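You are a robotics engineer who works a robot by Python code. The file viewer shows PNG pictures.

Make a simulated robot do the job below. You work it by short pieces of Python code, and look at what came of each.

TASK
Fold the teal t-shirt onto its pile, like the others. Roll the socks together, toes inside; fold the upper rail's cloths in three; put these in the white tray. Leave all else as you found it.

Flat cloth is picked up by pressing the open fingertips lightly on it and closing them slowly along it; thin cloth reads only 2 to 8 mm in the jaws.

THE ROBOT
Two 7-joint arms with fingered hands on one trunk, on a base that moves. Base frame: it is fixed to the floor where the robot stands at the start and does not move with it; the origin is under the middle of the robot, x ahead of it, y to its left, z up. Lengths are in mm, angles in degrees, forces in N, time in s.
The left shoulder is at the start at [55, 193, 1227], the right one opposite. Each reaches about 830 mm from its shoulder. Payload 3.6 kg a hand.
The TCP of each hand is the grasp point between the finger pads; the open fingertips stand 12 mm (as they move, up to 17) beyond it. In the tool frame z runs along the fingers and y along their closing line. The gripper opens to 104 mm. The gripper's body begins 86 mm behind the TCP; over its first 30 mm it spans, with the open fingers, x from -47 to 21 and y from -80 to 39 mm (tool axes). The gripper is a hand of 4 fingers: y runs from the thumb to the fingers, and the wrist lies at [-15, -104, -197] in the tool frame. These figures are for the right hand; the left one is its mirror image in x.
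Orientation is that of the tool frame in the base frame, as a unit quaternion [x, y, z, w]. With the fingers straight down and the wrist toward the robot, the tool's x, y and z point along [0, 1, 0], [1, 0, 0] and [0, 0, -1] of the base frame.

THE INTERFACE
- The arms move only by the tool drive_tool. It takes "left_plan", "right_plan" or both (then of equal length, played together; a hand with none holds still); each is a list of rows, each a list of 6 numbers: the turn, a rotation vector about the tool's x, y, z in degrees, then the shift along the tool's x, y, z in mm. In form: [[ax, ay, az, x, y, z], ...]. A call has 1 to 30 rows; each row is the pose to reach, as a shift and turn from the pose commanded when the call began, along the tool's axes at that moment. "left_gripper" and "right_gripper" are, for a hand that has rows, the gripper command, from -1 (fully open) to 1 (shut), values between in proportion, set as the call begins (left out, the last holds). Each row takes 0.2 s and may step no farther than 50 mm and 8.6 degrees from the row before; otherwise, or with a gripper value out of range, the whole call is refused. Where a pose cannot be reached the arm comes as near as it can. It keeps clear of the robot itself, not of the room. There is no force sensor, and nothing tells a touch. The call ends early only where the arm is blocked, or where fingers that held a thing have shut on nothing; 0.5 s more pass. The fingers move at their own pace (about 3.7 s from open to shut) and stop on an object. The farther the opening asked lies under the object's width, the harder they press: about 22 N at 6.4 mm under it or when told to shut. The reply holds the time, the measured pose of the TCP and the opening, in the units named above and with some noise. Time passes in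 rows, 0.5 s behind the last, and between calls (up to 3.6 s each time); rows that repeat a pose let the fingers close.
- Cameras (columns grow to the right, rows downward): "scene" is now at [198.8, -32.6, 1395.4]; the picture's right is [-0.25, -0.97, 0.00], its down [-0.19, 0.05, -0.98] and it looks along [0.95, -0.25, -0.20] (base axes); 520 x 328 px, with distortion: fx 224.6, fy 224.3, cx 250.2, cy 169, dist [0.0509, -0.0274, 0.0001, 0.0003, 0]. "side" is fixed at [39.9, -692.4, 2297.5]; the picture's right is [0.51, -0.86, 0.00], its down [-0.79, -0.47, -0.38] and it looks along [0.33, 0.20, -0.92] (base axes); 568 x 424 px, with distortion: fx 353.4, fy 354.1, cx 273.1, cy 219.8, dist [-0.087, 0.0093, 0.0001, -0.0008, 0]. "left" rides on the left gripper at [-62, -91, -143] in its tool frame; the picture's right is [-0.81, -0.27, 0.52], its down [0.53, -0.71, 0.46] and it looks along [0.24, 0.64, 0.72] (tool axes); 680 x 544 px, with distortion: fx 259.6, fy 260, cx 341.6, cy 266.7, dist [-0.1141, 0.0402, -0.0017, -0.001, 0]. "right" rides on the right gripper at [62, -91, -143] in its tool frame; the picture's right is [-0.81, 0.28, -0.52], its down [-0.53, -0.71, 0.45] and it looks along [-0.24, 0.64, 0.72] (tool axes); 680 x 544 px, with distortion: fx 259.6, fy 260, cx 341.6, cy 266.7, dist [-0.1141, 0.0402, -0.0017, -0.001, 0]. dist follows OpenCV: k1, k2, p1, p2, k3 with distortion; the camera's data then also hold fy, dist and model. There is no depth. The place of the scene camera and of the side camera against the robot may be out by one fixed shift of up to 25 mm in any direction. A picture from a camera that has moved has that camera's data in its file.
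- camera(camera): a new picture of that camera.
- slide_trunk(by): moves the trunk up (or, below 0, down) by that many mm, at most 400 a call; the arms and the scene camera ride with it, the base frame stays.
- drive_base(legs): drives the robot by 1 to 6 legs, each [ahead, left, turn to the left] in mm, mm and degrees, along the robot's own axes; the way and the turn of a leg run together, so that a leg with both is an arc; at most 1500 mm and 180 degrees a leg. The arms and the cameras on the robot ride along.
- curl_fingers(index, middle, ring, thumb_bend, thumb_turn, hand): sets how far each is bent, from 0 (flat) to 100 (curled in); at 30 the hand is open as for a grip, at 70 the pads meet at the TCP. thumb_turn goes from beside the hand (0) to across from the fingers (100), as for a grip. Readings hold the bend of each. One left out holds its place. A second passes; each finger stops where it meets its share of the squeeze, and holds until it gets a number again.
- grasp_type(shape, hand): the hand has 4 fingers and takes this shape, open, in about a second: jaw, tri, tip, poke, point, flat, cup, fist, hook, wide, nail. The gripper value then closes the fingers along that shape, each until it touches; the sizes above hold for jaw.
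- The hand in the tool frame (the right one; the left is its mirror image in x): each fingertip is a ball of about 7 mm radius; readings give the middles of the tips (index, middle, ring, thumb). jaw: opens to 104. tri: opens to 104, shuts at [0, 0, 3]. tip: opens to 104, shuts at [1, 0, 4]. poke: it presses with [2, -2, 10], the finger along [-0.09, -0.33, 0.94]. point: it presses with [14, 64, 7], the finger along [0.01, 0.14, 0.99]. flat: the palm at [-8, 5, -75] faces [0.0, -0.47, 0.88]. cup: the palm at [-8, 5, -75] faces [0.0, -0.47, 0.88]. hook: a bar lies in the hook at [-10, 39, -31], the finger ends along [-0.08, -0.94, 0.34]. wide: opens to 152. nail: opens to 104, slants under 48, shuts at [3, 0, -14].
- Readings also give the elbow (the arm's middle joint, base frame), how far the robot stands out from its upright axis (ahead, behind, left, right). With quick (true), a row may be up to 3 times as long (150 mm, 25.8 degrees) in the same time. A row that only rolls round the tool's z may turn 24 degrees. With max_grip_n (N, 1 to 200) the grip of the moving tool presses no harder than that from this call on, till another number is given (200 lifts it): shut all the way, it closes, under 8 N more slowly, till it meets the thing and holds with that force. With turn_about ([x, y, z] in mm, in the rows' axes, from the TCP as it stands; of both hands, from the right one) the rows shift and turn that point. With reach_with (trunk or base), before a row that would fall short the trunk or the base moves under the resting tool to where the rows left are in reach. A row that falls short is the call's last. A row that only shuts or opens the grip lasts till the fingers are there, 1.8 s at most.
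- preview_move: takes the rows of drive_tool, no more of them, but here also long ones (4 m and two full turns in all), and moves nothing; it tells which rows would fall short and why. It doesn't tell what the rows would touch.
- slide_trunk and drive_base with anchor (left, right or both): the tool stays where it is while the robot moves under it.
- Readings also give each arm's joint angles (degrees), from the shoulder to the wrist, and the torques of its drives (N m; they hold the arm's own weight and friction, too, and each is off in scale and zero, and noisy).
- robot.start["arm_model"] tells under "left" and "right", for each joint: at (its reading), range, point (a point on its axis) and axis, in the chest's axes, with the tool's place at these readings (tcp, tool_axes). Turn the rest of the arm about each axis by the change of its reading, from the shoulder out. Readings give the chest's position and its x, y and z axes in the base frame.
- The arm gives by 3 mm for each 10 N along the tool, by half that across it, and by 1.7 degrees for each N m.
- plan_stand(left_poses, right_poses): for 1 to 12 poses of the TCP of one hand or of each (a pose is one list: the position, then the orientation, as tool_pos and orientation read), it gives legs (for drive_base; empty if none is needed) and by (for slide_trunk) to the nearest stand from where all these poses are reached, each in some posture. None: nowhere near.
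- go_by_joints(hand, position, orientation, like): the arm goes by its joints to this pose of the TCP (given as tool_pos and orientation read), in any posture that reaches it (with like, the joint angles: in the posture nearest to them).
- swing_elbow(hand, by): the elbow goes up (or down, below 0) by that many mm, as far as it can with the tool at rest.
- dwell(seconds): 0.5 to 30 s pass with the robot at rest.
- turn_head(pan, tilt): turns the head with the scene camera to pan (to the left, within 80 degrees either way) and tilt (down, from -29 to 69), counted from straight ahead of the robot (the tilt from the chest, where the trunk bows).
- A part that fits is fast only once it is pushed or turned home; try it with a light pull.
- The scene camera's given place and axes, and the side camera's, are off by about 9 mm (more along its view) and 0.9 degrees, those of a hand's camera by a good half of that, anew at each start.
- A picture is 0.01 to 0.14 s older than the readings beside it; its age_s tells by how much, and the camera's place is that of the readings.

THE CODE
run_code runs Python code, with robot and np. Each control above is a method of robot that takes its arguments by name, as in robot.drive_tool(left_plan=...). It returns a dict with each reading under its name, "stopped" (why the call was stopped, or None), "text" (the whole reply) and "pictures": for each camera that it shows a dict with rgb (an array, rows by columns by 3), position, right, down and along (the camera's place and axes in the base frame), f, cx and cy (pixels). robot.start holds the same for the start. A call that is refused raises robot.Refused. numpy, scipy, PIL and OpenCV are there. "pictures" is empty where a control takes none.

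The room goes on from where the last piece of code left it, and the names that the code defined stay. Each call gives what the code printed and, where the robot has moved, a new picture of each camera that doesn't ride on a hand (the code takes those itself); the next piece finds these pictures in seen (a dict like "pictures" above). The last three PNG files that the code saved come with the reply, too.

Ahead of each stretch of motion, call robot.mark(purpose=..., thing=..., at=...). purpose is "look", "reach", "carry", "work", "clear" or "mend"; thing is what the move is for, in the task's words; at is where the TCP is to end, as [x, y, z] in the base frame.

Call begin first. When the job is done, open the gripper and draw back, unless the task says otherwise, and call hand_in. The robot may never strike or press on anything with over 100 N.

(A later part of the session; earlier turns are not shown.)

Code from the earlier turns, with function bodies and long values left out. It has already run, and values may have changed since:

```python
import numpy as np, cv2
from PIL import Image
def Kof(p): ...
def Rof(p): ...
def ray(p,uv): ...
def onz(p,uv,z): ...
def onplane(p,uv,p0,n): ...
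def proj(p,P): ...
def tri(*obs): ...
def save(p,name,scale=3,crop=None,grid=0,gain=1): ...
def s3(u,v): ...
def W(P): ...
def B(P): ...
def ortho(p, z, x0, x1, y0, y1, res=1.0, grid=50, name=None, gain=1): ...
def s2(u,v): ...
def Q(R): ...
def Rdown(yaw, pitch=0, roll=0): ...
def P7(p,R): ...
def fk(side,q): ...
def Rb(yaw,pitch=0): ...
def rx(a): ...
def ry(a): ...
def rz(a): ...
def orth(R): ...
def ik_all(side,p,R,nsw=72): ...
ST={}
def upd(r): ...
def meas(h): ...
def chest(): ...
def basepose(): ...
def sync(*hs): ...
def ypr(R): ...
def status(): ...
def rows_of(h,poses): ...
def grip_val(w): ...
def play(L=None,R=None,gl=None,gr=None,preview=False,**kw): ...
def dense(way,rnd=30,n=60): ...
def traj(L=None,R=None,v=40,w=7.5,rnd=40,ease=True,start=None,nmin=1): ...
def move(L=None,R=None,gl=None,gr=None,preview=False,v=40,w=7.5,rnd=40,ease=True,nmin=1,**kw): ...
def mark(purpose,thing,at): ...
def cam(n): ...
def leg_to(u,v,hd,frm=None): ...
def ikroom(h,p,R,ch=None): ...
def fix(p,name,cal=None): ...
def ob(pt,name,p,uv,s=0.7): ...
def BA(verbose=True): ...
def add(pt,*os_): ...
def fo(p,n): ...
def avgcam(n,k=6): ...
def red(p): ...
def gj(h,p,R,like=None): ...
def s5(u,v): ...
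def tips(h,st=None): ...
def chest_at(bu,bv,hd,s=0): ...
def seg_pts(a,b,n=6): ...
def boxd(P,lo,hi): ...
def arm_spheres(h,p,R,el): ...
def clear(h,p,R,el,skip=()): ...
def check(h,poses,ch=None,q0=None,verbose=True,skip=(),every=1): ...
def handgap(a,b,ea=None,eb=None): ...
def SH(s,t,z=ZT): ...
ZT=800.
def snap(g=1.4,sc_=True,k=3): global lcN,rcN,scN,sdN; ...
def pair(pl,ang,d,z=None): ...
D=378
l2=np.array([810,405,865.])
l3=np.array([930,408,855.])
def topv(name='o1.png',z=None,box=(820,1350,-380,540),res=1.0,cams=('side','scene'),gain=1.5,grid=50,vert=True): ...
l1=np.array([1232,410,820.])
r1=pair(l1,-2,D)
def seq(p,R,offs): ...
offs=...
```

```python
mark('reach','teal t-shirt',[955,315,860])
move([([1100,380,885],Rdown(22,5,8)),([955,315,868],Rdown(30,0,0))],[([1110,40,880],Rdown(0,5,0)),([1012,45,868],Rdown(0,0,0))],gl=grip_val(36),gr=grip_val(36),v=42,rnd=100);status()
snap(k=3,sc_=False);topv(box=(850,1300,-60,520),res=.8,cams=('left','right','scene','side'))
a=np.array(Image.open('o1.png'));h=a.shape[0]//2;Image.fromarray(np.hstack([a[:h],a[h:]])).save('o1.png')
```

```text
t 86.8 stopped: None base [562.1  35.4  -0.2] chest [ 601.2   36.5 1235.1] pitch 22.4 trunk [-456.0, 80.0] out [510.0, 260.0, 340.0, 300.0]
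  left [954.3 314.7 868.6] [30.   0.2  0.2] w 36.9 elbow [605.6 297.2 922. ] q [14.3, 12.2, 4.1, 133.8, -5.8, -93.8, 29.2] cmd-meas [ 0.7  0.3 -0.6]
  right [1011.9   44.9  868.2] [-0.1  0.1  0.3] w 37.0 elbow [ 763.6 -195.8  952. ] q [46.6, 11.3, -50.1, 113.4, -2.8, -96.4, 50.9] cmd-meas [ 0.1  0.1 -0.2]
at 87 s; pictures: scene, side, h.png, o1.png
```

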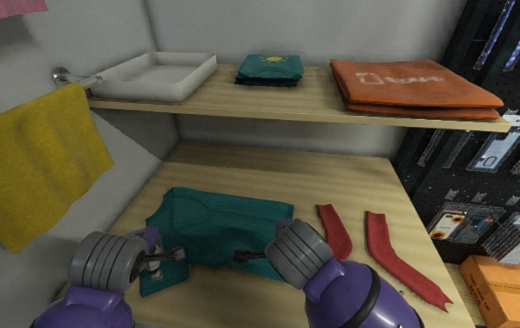

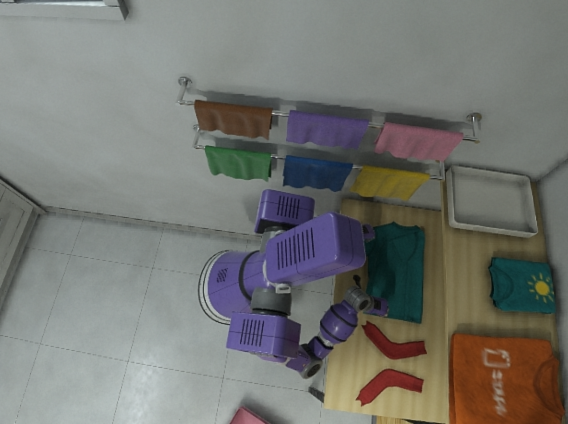

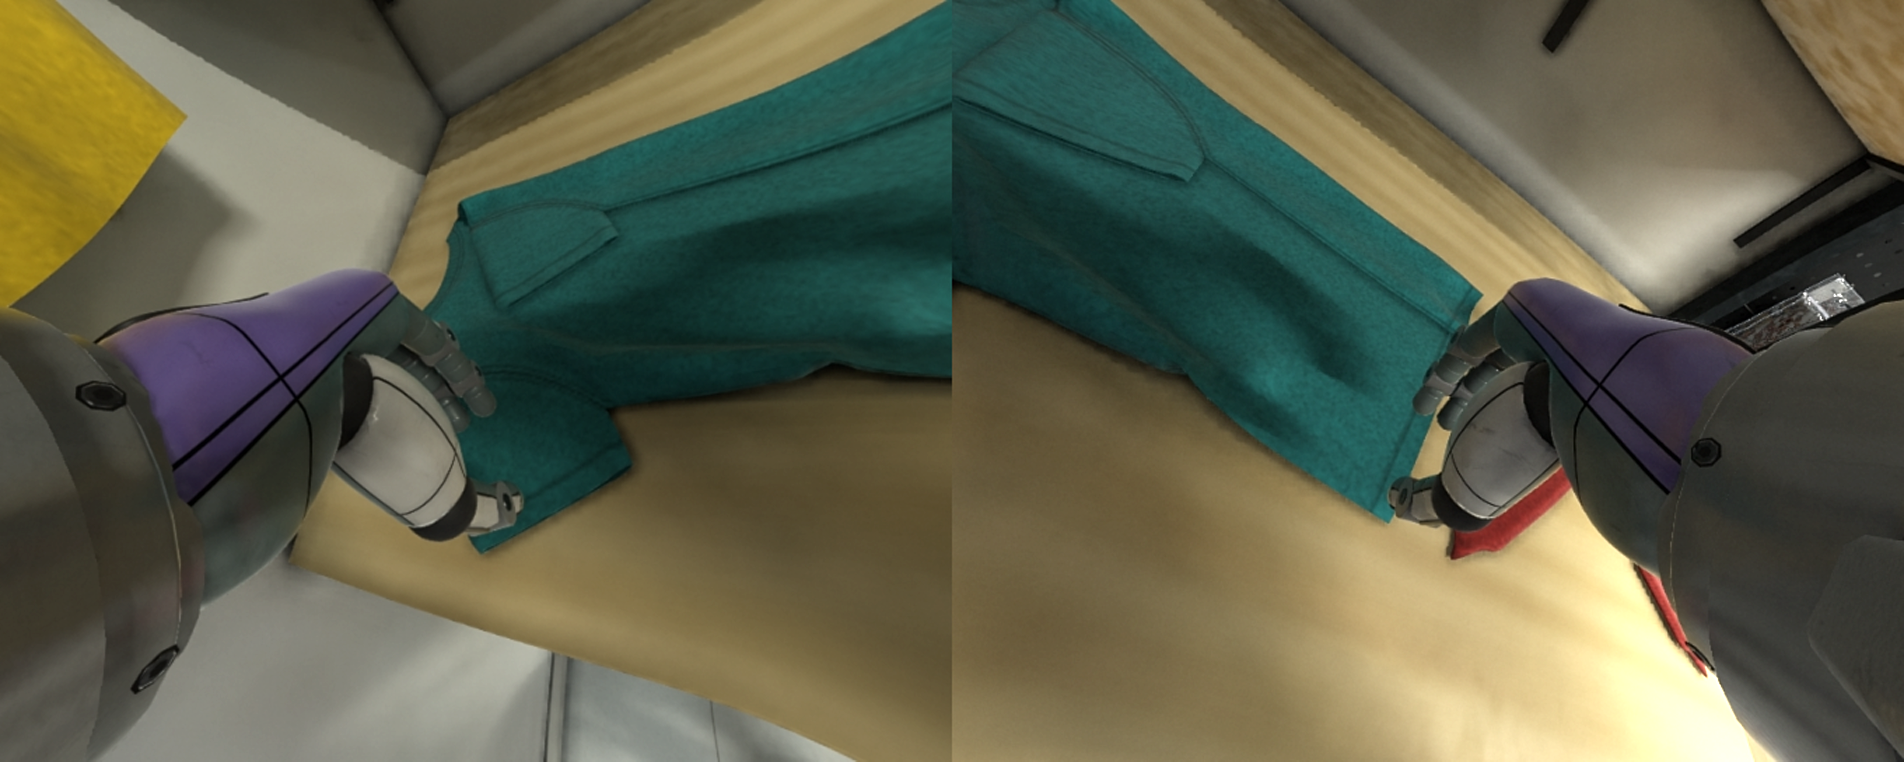

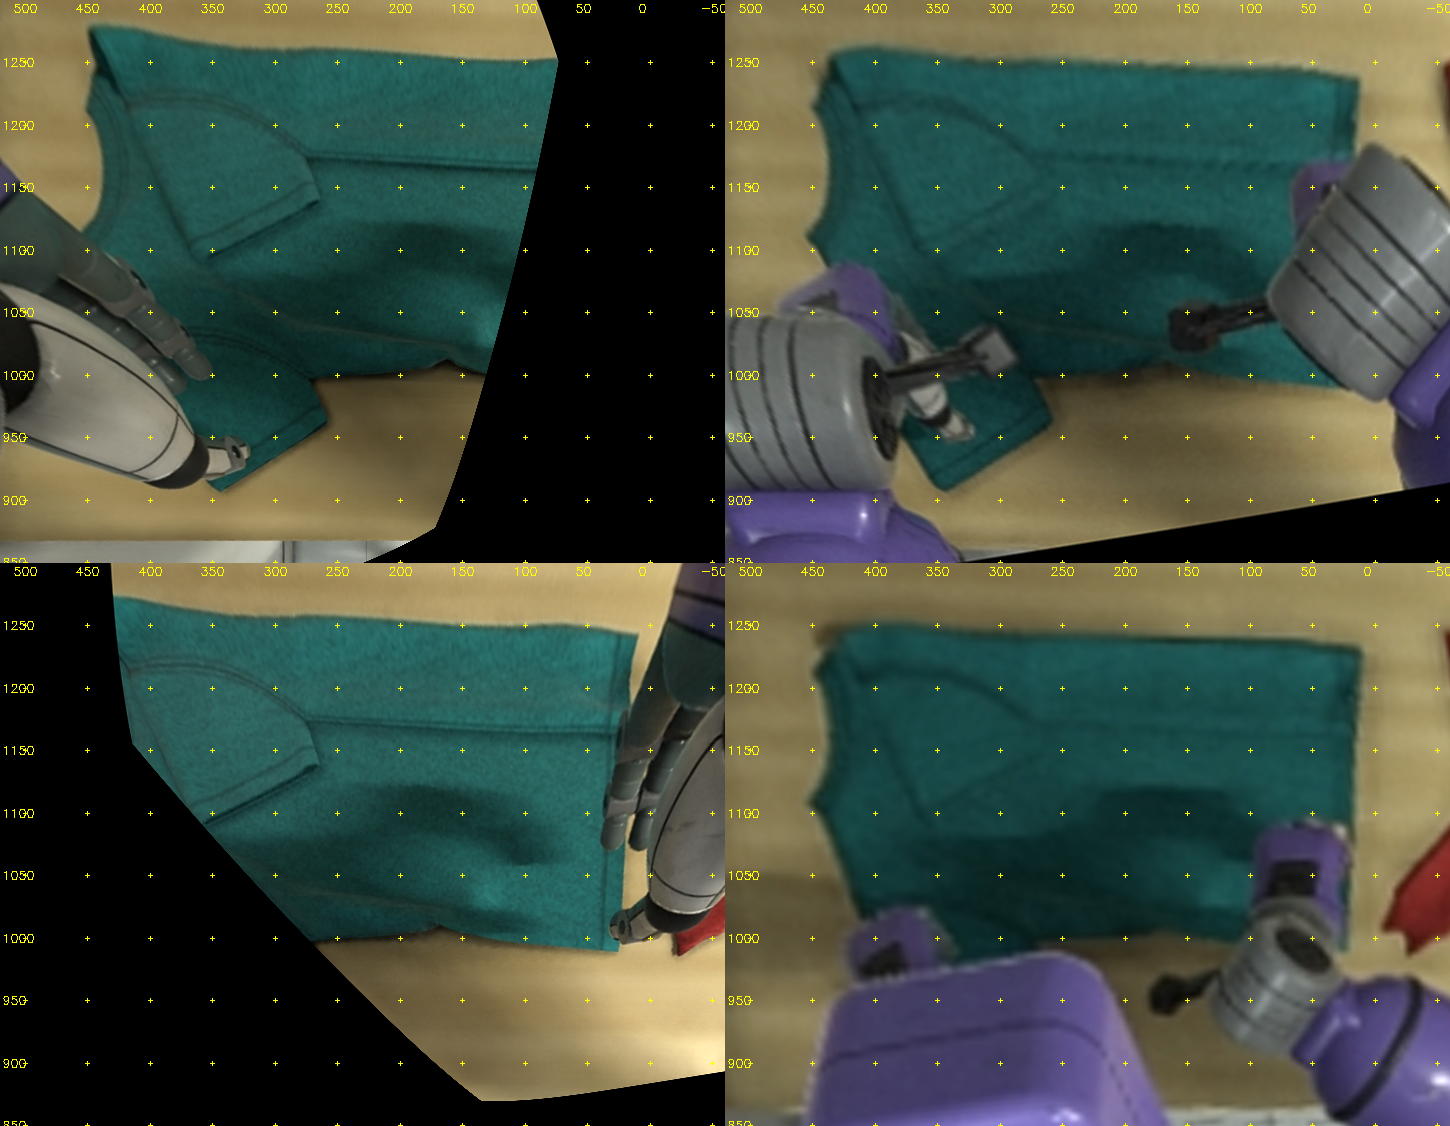

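```python
gL=np.array([950,316,809.]);gR=np.array([1012,50,809.]);RL=Rdown(33,1,0);RR=Rdown(0,0.5,0)
mark('reach','teal t-shirt',gL)
move([(gL+[0,0,12],RL),(gL,RL)],[(gR+[0,0,12],RR),(gR,RR)],v=[22,7],ease=False)
play([(gL,RL)]*7,[(gR,RR)]*7,gl=1,gr=1);status()
print(ST['left_fingertips'],ST['right_fingertips'])
def zoomh(name='z.png',g=1.5): save(np.hstack([lcN['rgb'][200:480,220:560],rcN['rgb'][200:480,120:460]]),name,2.6,gain=g)
snap(k=2,sc_=False);zoomh()
```

```text
t 91.9 stopped: None base [562.1  35.4  -0.2] chest [ 600.2   36.1 1234.6] pitch 22.5 trunk [-456.0, 80.0] out [490.0, 260.0, 330.0, 300.0]
  left [949.8 315.5 813. ] [32.8  1.2 -0.2] w 0.0 elbow [574.9 301.5 925. ] q [8.6, 13.2, 0.9, 126.9, -9.7, -82.0, 37.7] cmd-meas [ 0.2  0.5 -4. ]
  right [1012.9   50.2  814.6] [-0.2  0.8 -0. ] w 0.0 elbow [ 746.1 -196.1  943. ] q [43.3, 11.5, -52.6, 106.1, -6.7, -86.9, 53.6] cmd-meas [-0.9 -0.2 -5.6]
[[-6.3, 4.1, 5.0], [11.1, 1.6, 3.6], [28.1, 0.1, -0.3], [0.0, -9.4, 4.4]] [[6.6, 4.1, 3.9], [-7.0, 4.4, 4.6], [-28.7, 0.0, 0.9], [0.5, -9.8, 4.7]]
at 92 s; pictures: scene, side, h.png, z.png
```

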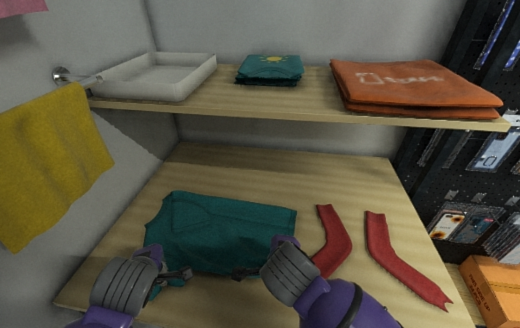

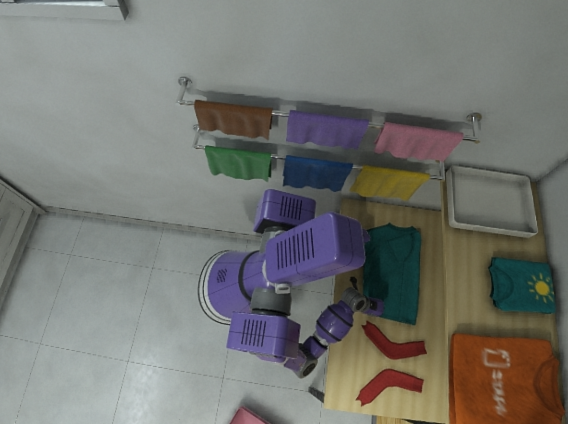

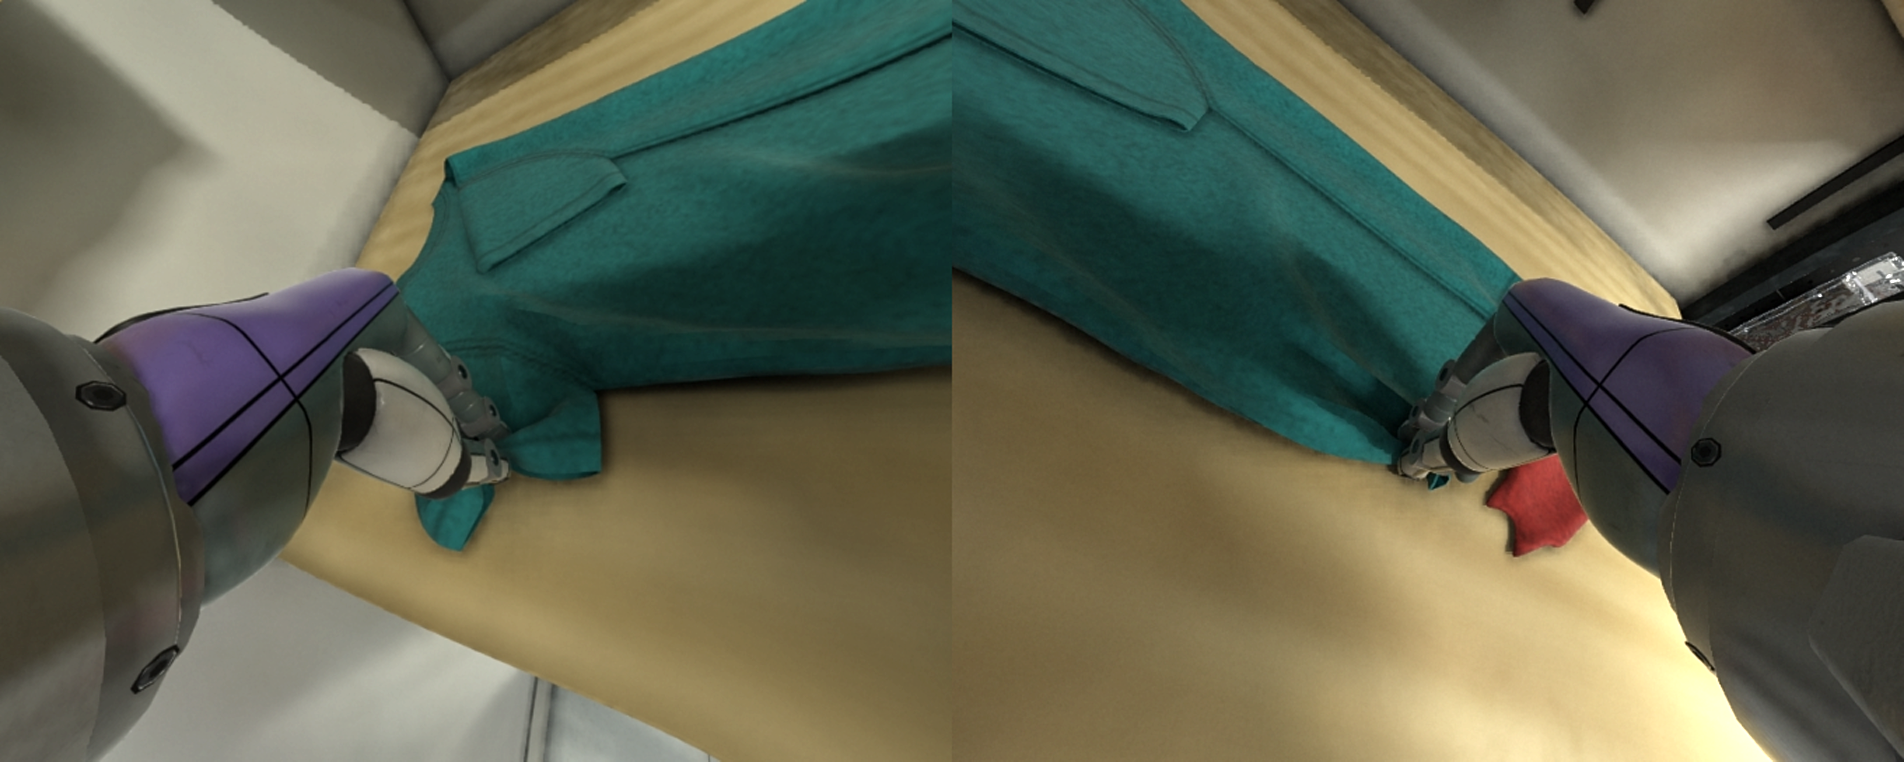

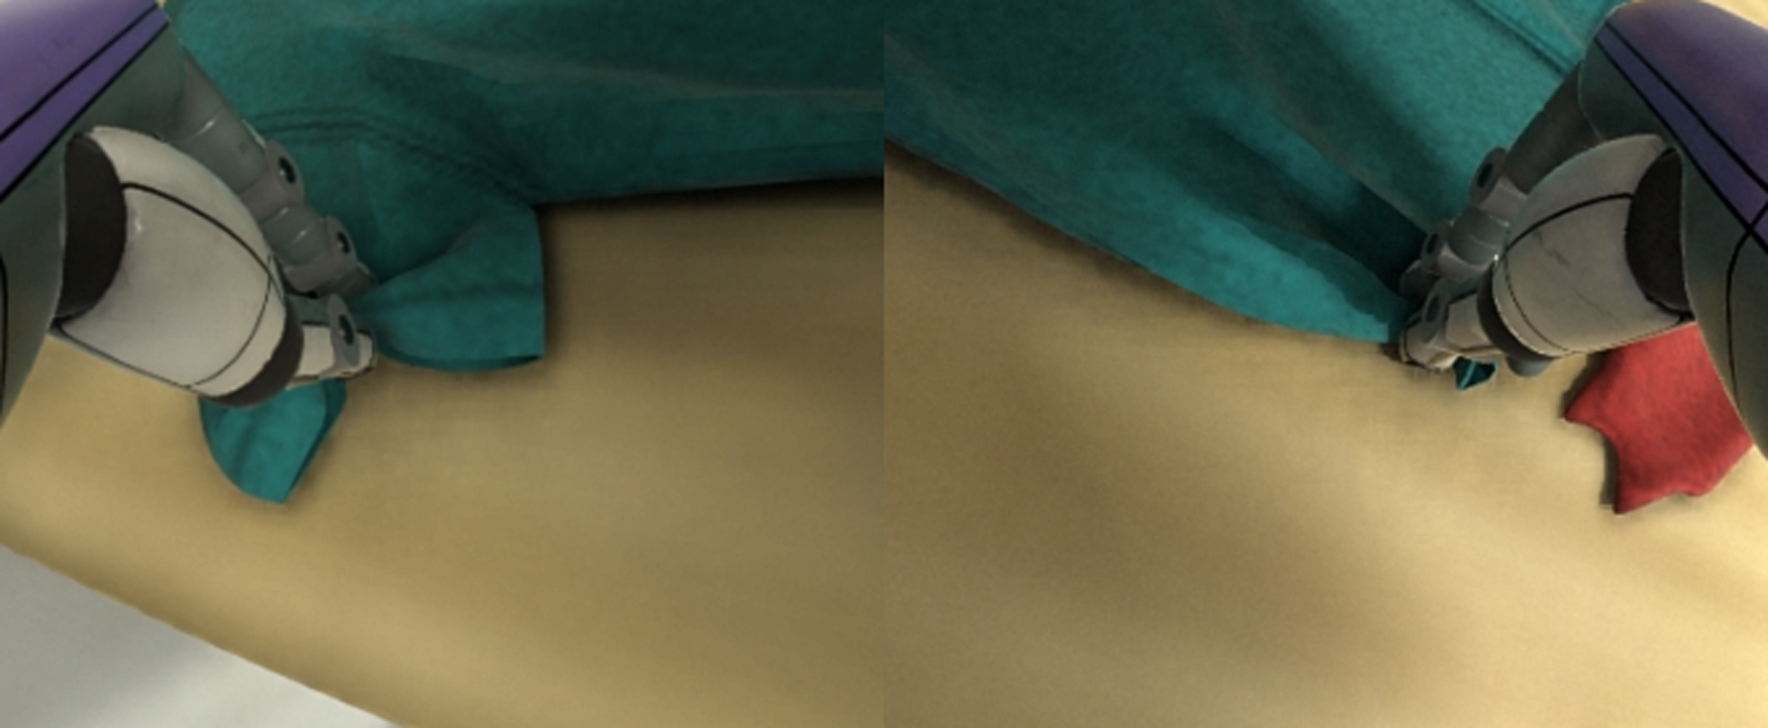

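```python
def top4(box=(850,1300,-60,520),res=.8,z=None,name='o1.png',gain=1.5,cams=('left','right','scene','side'),grid=50):
    topv(name,z=z,box=box,res=res,cams=cams,gain=gain,grid=grid)
    a=np.array(Image.open(name));h=a.shape[0]//2;Image.fromarray(np.hstack([a[:h],a[h:]])).save(name)
top4()
```

```text
at 92 s; pictures: o1.png
```

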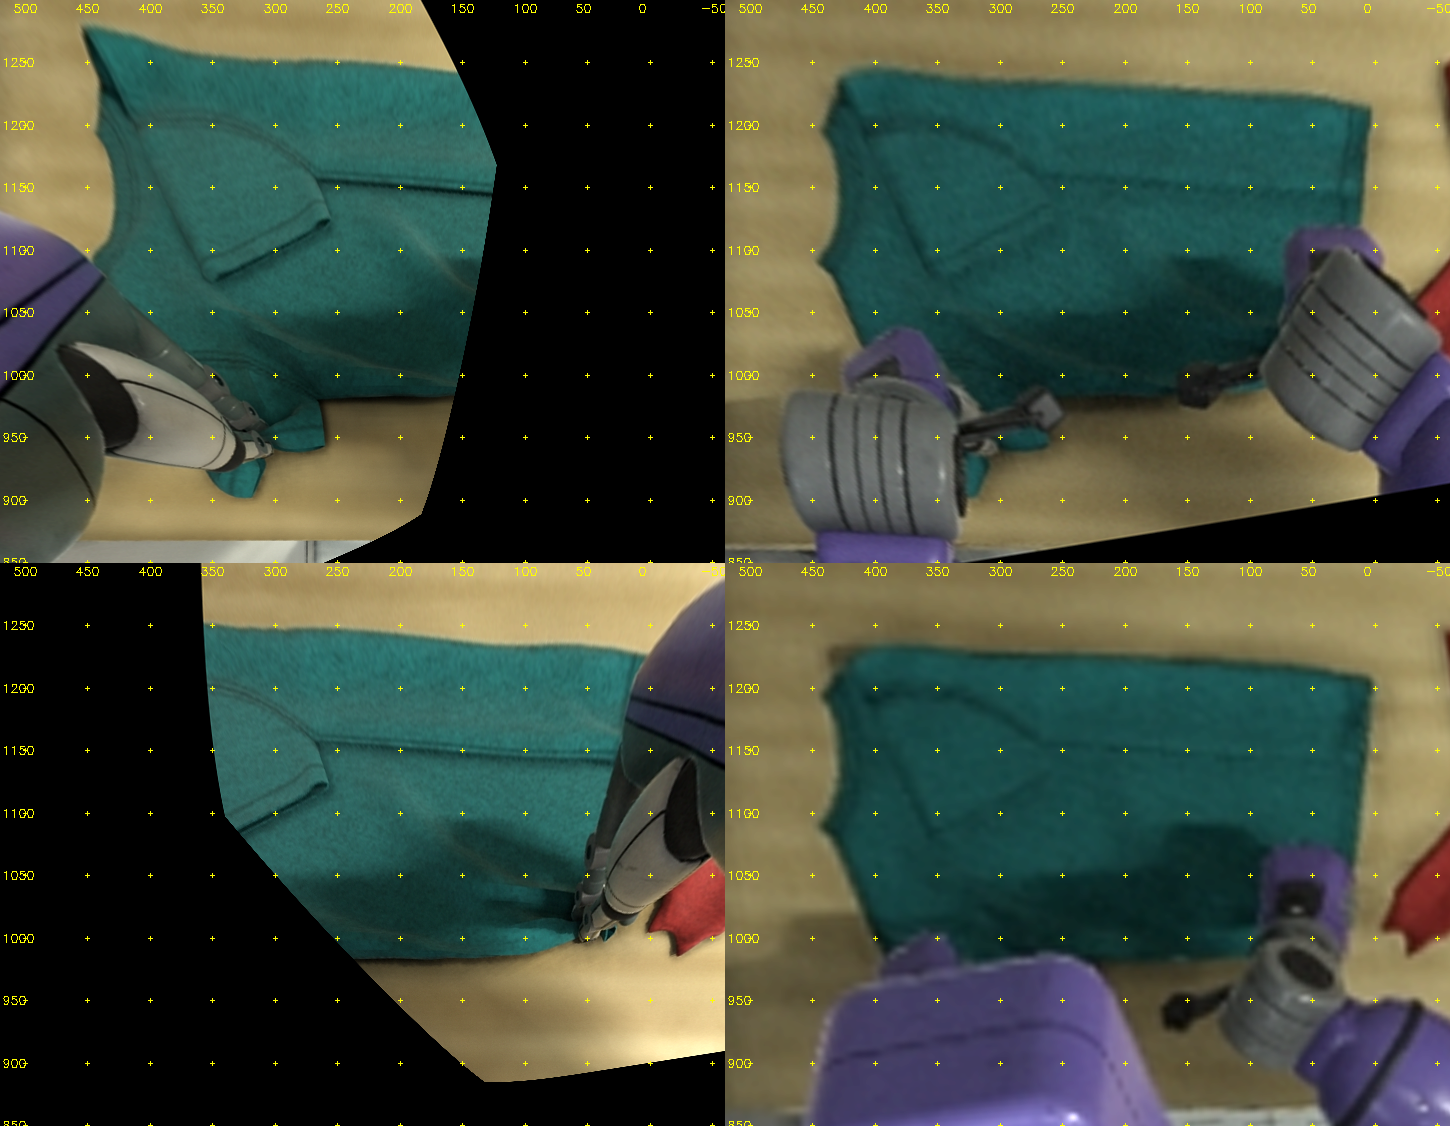

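```python
def arc(p0,p1,h,Rf,n=8,pw=1.0):
    p0=np.array(p0,float);p1=np.array(p1,float);out=[]
    for i in range(1,n+1):
        a=np.pi*i/n;f=(1-np.cos(a))/2
        out.append((p0+(p1-p0)*f+[0,0,h*np.sin(a)**pw],Rf(f)))
    return out
eL=np.array([1146,308,832.]);eR=np.array([1068,38,828.])
mark('work','teal t-shirt',eL)
Lw=arc(gL+[0,0,4],eL,78,lambda f:Rdown(33-60*f,0,0));Rw=arc(gR+[0,0,4],eR,30,lambda f:Rdown(-5*f,0,0))
a,b_=traj(Lw,Rw,v=20,rnd=10);w,e=check('left',a,verbose=False);print(w)
play(a,b_);status();snap(k=2,sc_=False);top4()
```

```text
[np.float64(14.113925537915634), np.float64(19.419890164261574)]
t 96.0 stopped: None base [562.   35.5  -0.2] chest [ 601.2   36.5 1234.8] pitch 22.5 trunk [-456.0, 80.0] out [630.0, 260.0, 410.0, 280.0]
  left [1144.9  307.6  832.8] [-26.7   0.2   0. ] w 0.0 elbow [771.6 362.3 987. ] q [48.9, 25.9, -6.9, 79.1, 43.0, -69.9, -26.3] cmd-meas [ 1.1  0.4 -0.8]
  right [1067.3   38.2  828.6] [-5.2 -0.2  0.3] w 0.0 elbow [ 778.3 -181.4  958. ] q [49.5, 8.6, -47.8, 97.5, -3.5, -86.9, 52.9] cmd-meas [ 0.7 -0.2 -0.6]
at 96 s; pictures: scene, side, h.png, o1.png
```

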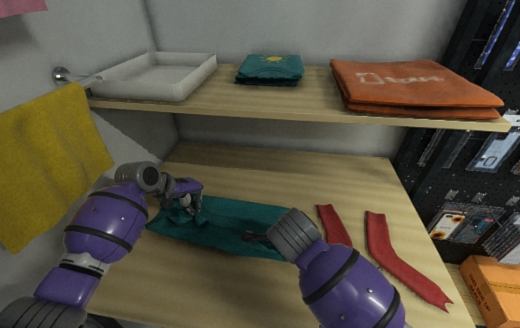

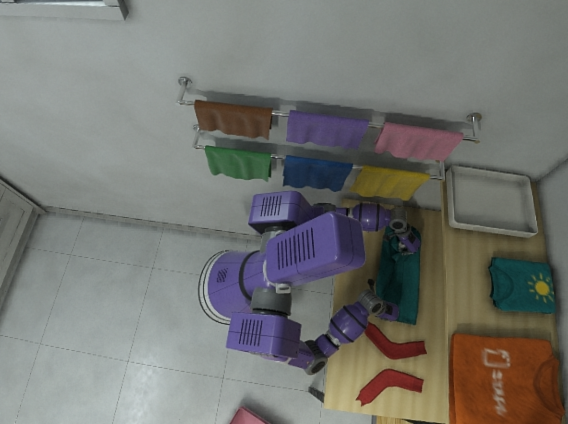

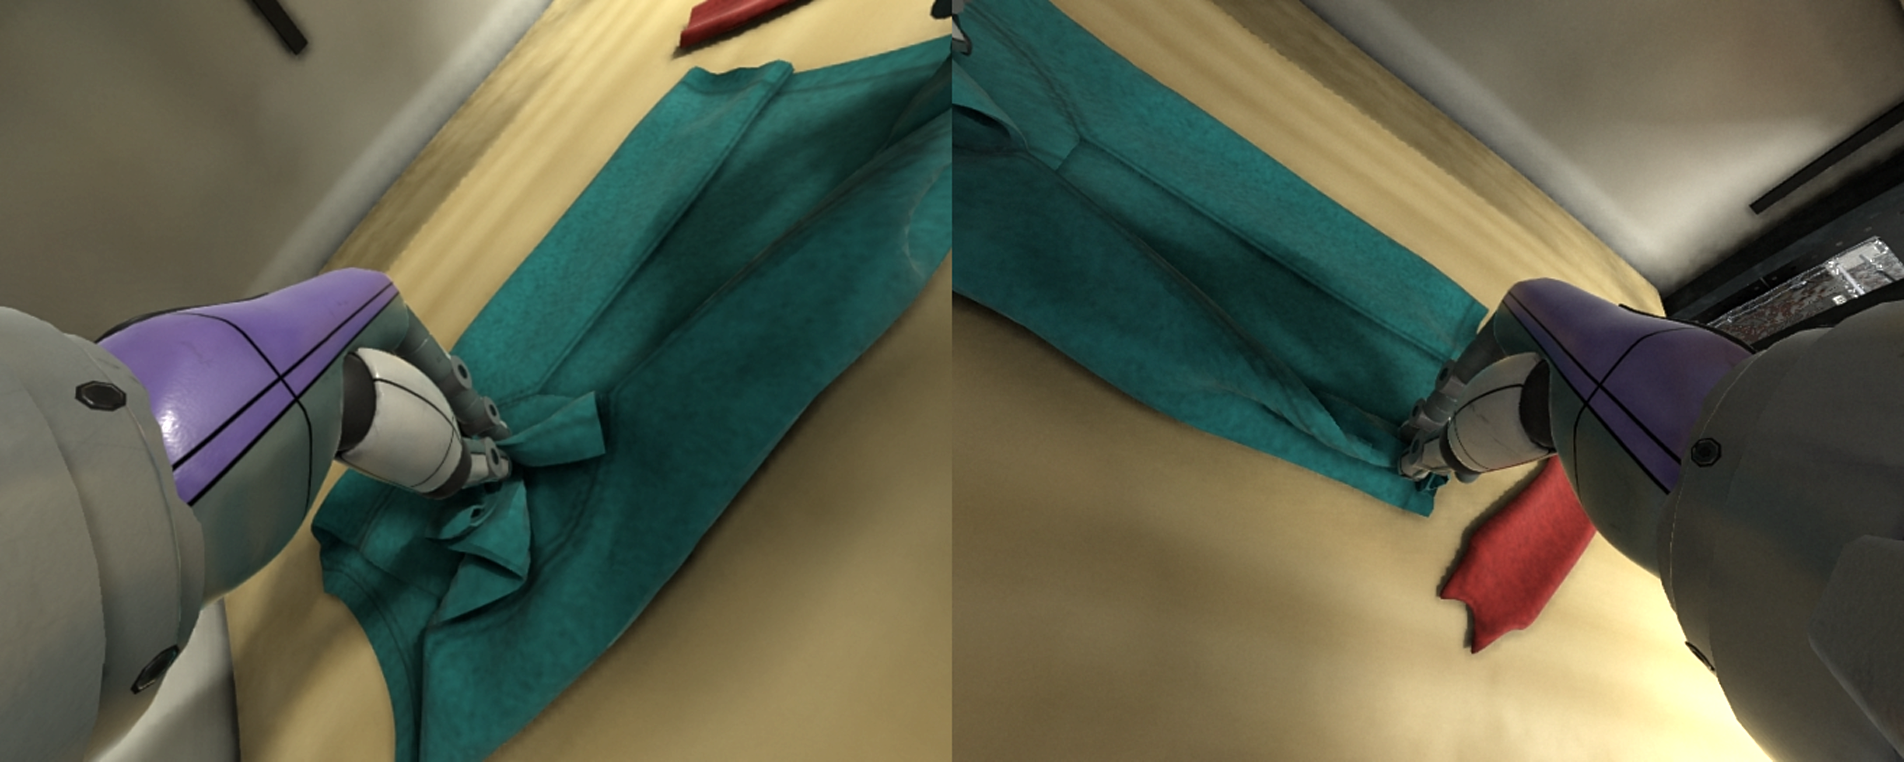

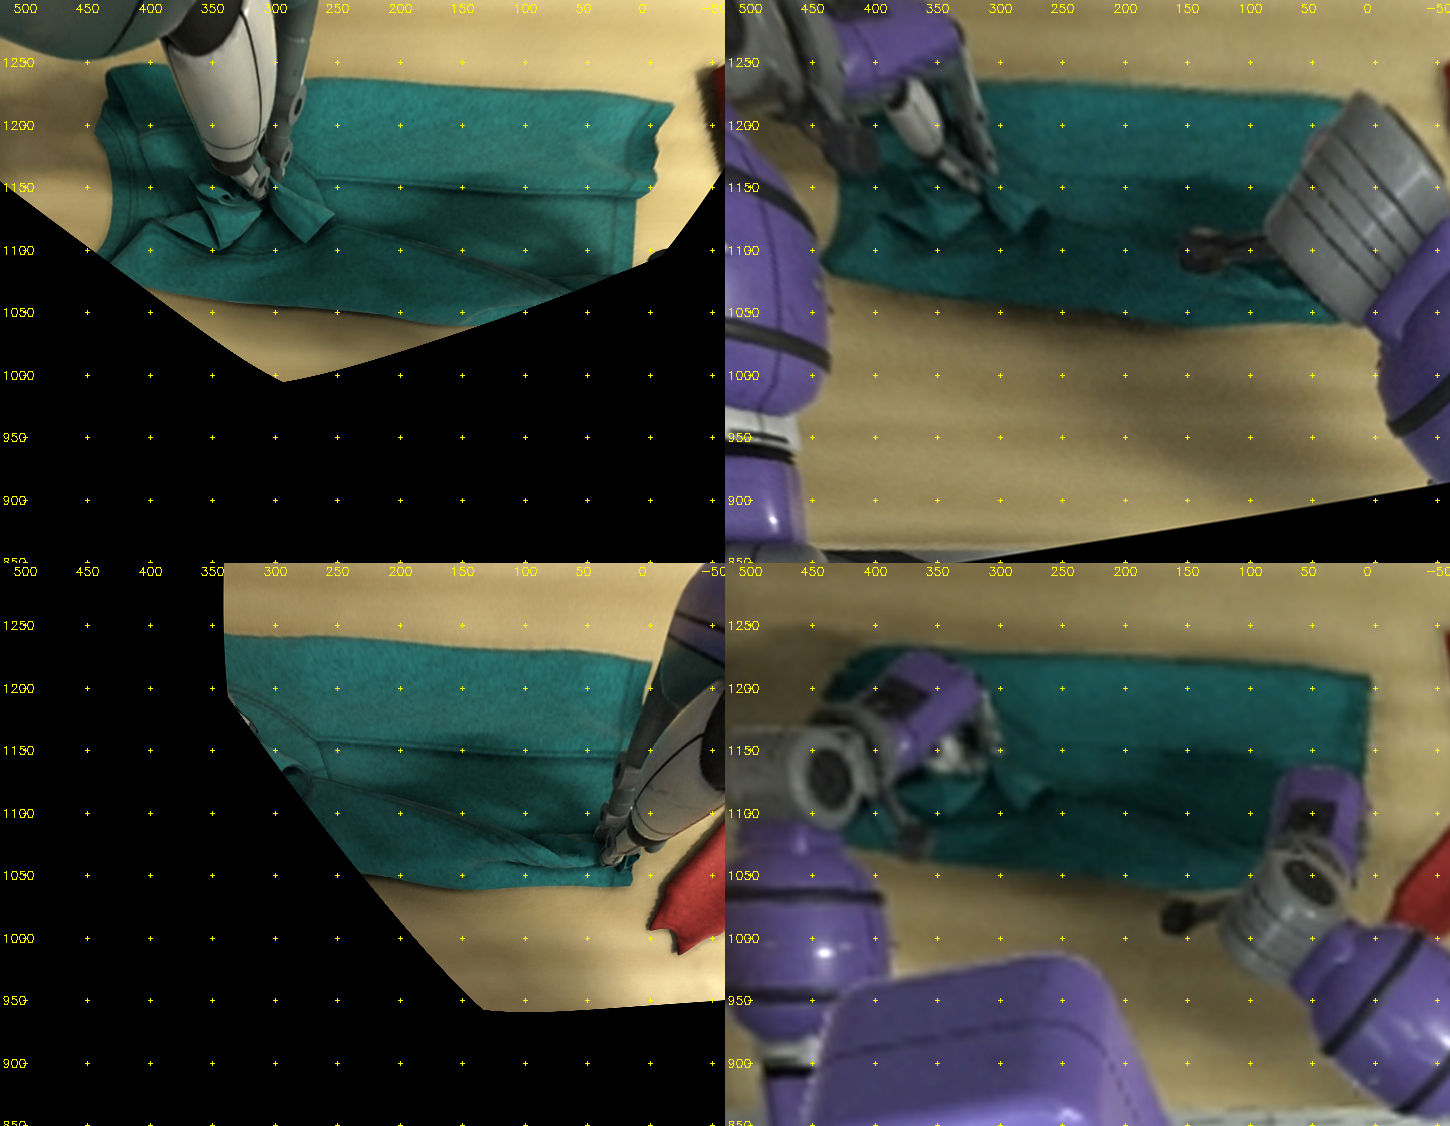

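```python
eL=np.array([1149,306,830.]);eR=np.array([1076,37,827.])
mark('work','teal t-shirt',eL)
a,b_=traj([(eL,Rdown(-22,-25,0))],[(eR,Rdown(-5,-25,0))],v=20,w=7);check('left',a);check('right',b_)
play(a,b_);status()
mark('clear','teal t-shirt',eL+[30,-12,50])
offs=[(0,0,0,-25),(1,0,1,-25),(4,0,2,-24),(9,0,3,-22),(16,0,3,-18),(24,0,3,-13),(33,0,4,-8),(42,0,8,-3),(46,0,22,2),(44,0,45,5)]
def seqy(p,yaw,offs,roll=0): return [(np.array(p,float)+rz(np.radians(yaw))@np.array(o[:3],float),Rdown(yaw,o[3],roll)) for o in offs]
play(seqy(eL,-22,offs),seqy(eR,-5,offs),gl=grip_val(30),gr=grip_val(30));status()
snap(k=2,sc_=False);top4()
```

```text
l 0 [1146.  308.  832.] [-26.  -3.  -0.] d 507 q [ 52.  26.  -9.  77.  42. -72. -25.] el [783. 360. 994.] m 43 clr 20 low 8
l 1 [1147.  307.  831.] [-25.  -9.  -0.] d 519 q [ 56.  24. -11.  72.  37. -78. -23.] el [ 803.  350. 1003.] m 37 clr 31 low 8
l 2 [1148.  307.  831.] [-24. -16.  -0.] d 534 q [ 61.  22. -13.  66.  33. -82. -21.] el [ 823.  339. 1016.] m 33 clr 42 low 8
l 3 [1149.  306.  830.] [-23. -22.  -0.] d 551 q [ 66.  20. -14.  59.  30. -85. -21.] el [ 844.  326. 1031.] m 30 clr 33 shelf 0
l 4 [1149.  306.  830.] [-22. -25.  -0.] d 560 q [ 69.  18. -15.  54.  28. -87. -20.] el [ 855.  319. 1040.] m 28 clr 26 shelf 0
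r 0 [1069.   38.  828.] [-5. -3.  0.] d 447 q [ 51.   8. -47.  96.  -1. -88.  51.] el [ 785. -177.  962.] m 27 clr 65 table 4
r 1 [1071.   38.  828.] [-5. -9.  0.] d 462 q [ 54.   7. -46.  91.   6. -91.  50.] el [ 802. -173.  973.] m 24 clr 63 table 4
r 2 [1073.   37.  827.] [ -5. -16.   0.] d 480 q [ 58.   6. -45.  86.  13. -93.  48.] el [ 818. -167.  985.] m 22 clr 60 table 4
r 3 [1075.   37.  827.] [ -5. -22.   0.] d 500 q [ 62.   4. -44.  79.  19. -95.  46.] el [ 833. -161.  998.] m 20 clr 56 table 4
r 4 [1076.   37.  827.] [ -5. -25.  -0.] d 511 q [ 64.   4. -43.  75.  21. -96.  45.] el [ 841. -156. 1005.] m 19 clr 54 table 4
t 97.4 stopped: None base [562.   35.5  -0.2] chest [ 601.3   36.7 1234.4] pitch 22.5 trunk [-456.0, 80.0] out [660.0, 260.0, 360.0, 260.0]
  left [1148.4  306.2  830.4] [-21.8 -25.    0.2] w 0.0 elbow [ 854.2  326.7 1043. ] q [69.0, 20.1, -19.2, 55.0, 31.4, -85.8, -18.5] cmd-meas [ 0.6 -0.2 -0.4]
  right [1075.4   37.7  827.6] [ -5.1 -25.    0. ] w 0.0 elbow [ 839.6 -153.9 1003. ] q [63.1, 3.2, -42.5, 75.8, 20.3, -96.1, 45.0] cmd-meas [ 0.6 -0.7 -0.6]
t 100.5 stopped: None base [562.   35.5  -0.2] chest [ 601.3   36.6 1234.4] pitch 22.5 trunk [-456.0, 80.0] out [680.0, 260.0, 390.0, 290.0]
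  left [1188.   289.5  875.7] [-22.    4.8   0.2] w 29.4 elbow [ 799.8  349.4 1000. ] q [55.1, 23.5, -8.4, 77.8, 39.0, -68.4, -19.6] cmd-meas [ 1.8  0.1 -0.7]
  right [1118.5   33.7  872.7] [-5.2  5.1 -0.1] w 30.4 elbow [ 816.1 -184.2  984. ] q [58.0, 9.1, -48.9, 94.1, -1.3, -85.7, 53.4] cmd-meas [ 1.3 -0.5 -0.7]
at 101 s; pictures: scene, side, h.png, o1.png
```

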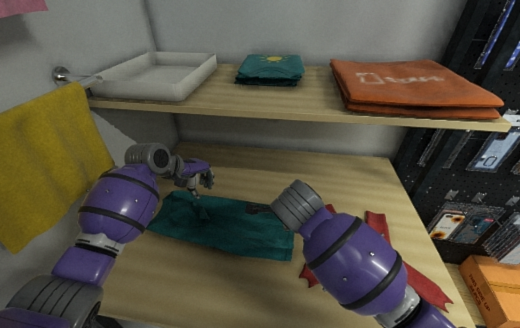

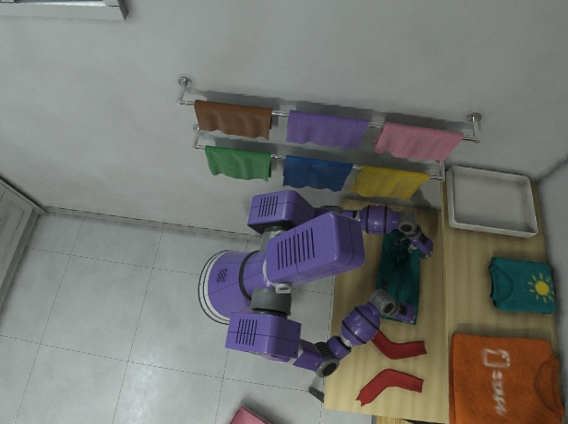

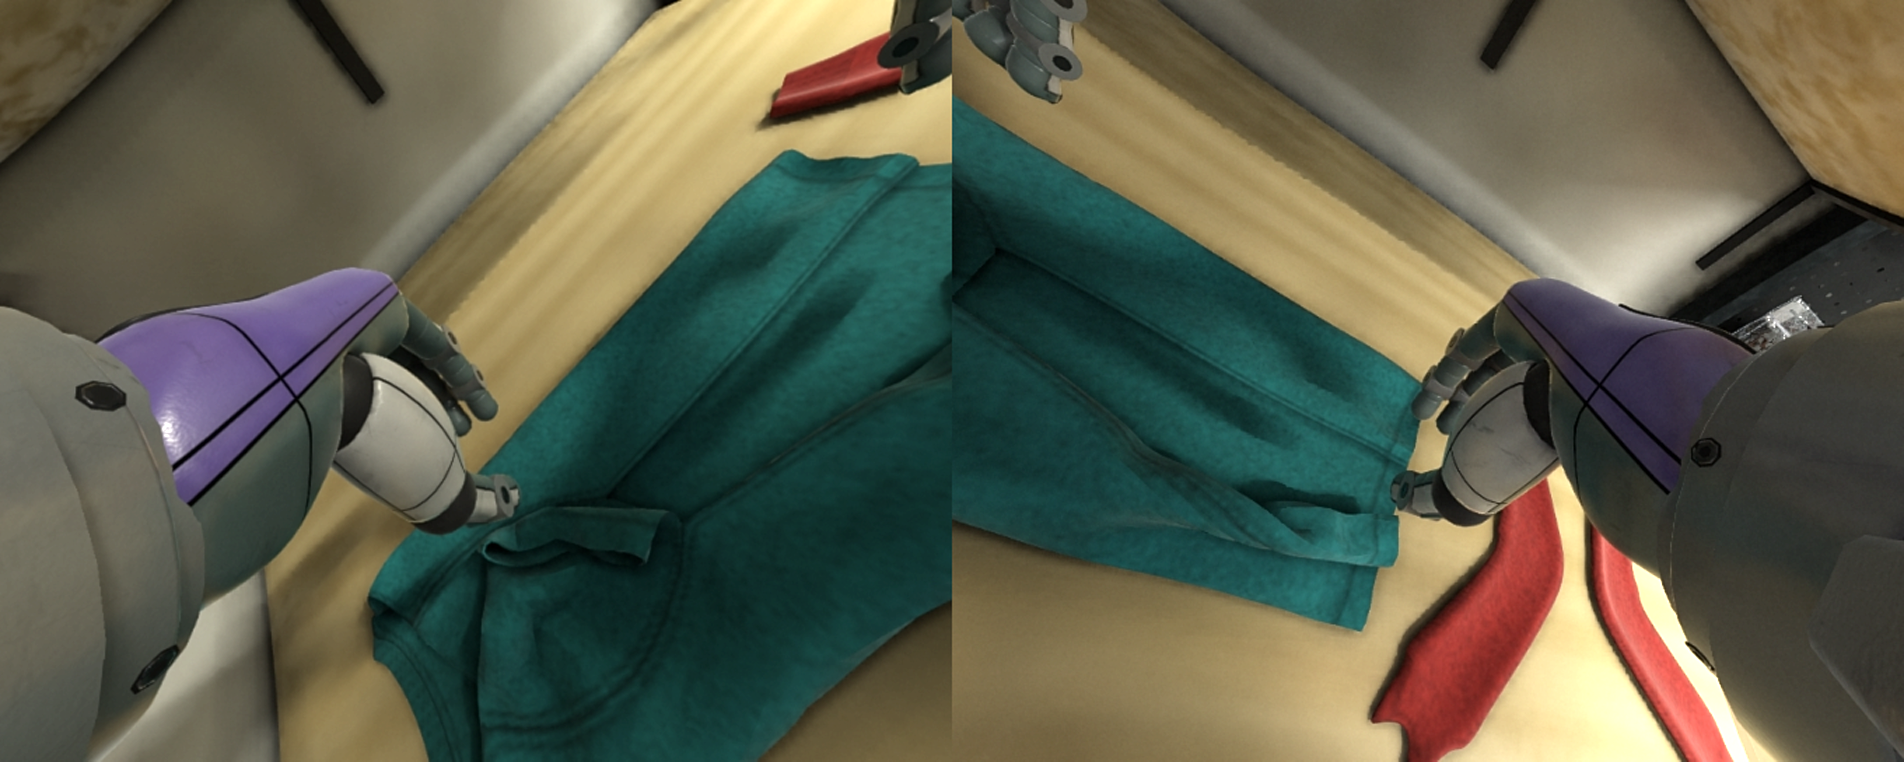

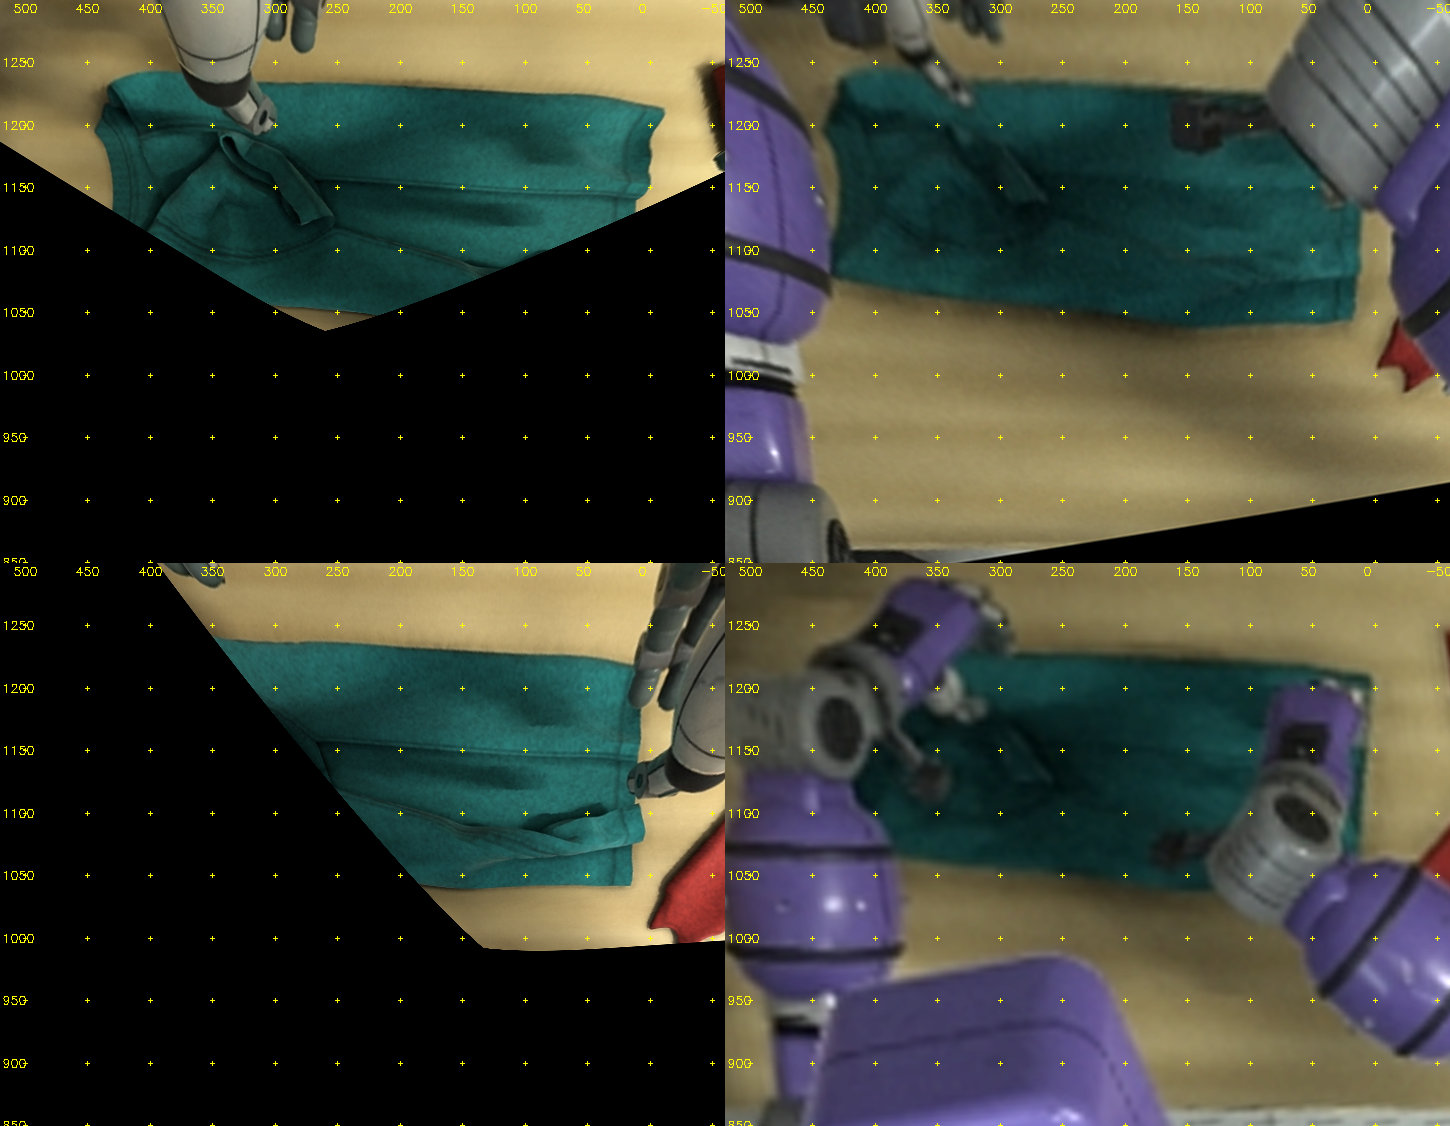

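```python
RL=Rdown(-22,8,0);RR=Rdown(-3,8,0)
sL=np.array([1118,318,821.]);tL=np.array([1184,258,821.]);sR=np.array([1052,46,819.]);tR=np.array([1135,42,819.])
mark('work','teal t-shirt',tL)
move([(sL+[5,-3,35],RL),(sL,RL),(tL,RL),(tL+[8,-6,45],RL)],[(sR+[5,0,35],RR),(sR,RR),(tR,RR),(tR+[8,0,45],RR)],gl=grip_val(4),gr=grip_val(4),v=[25,12,11,20],rnd=8);status()
snap(k=2,sc_=False);top4()
```

```text
t 104.4 stopped: None base [562.1  35.4  -0.2] chest [ 601.2   36.4 1234.8] pitch 22.5 trunk [-456.0, 80.0] out [680.0, 260.0, 360.0, 290.0]
  left [1191.7  251.3  867.1] [-21.9   8.    0.2] w 3.7 elbow [793.  330.6 986. ] q [52.6, 19.8, -9.4, 80.2, 35.4, -64.2, -17.2] cmd-meas [ 0.3  0.7 -1.1]
  right [1142.2   42.4  864.2] [-3.3  7.8 -0.2] w 4.7 elbow [ 825.3 -180.5  992. ] q [60.4, 8.5, -51.4, 88.0, -1.6, -78.9, 54.4] cmd-meas [ 0.8 -0.4 -0.2]
at 104 s; pictures: scene, side, h.png, o1.png
```

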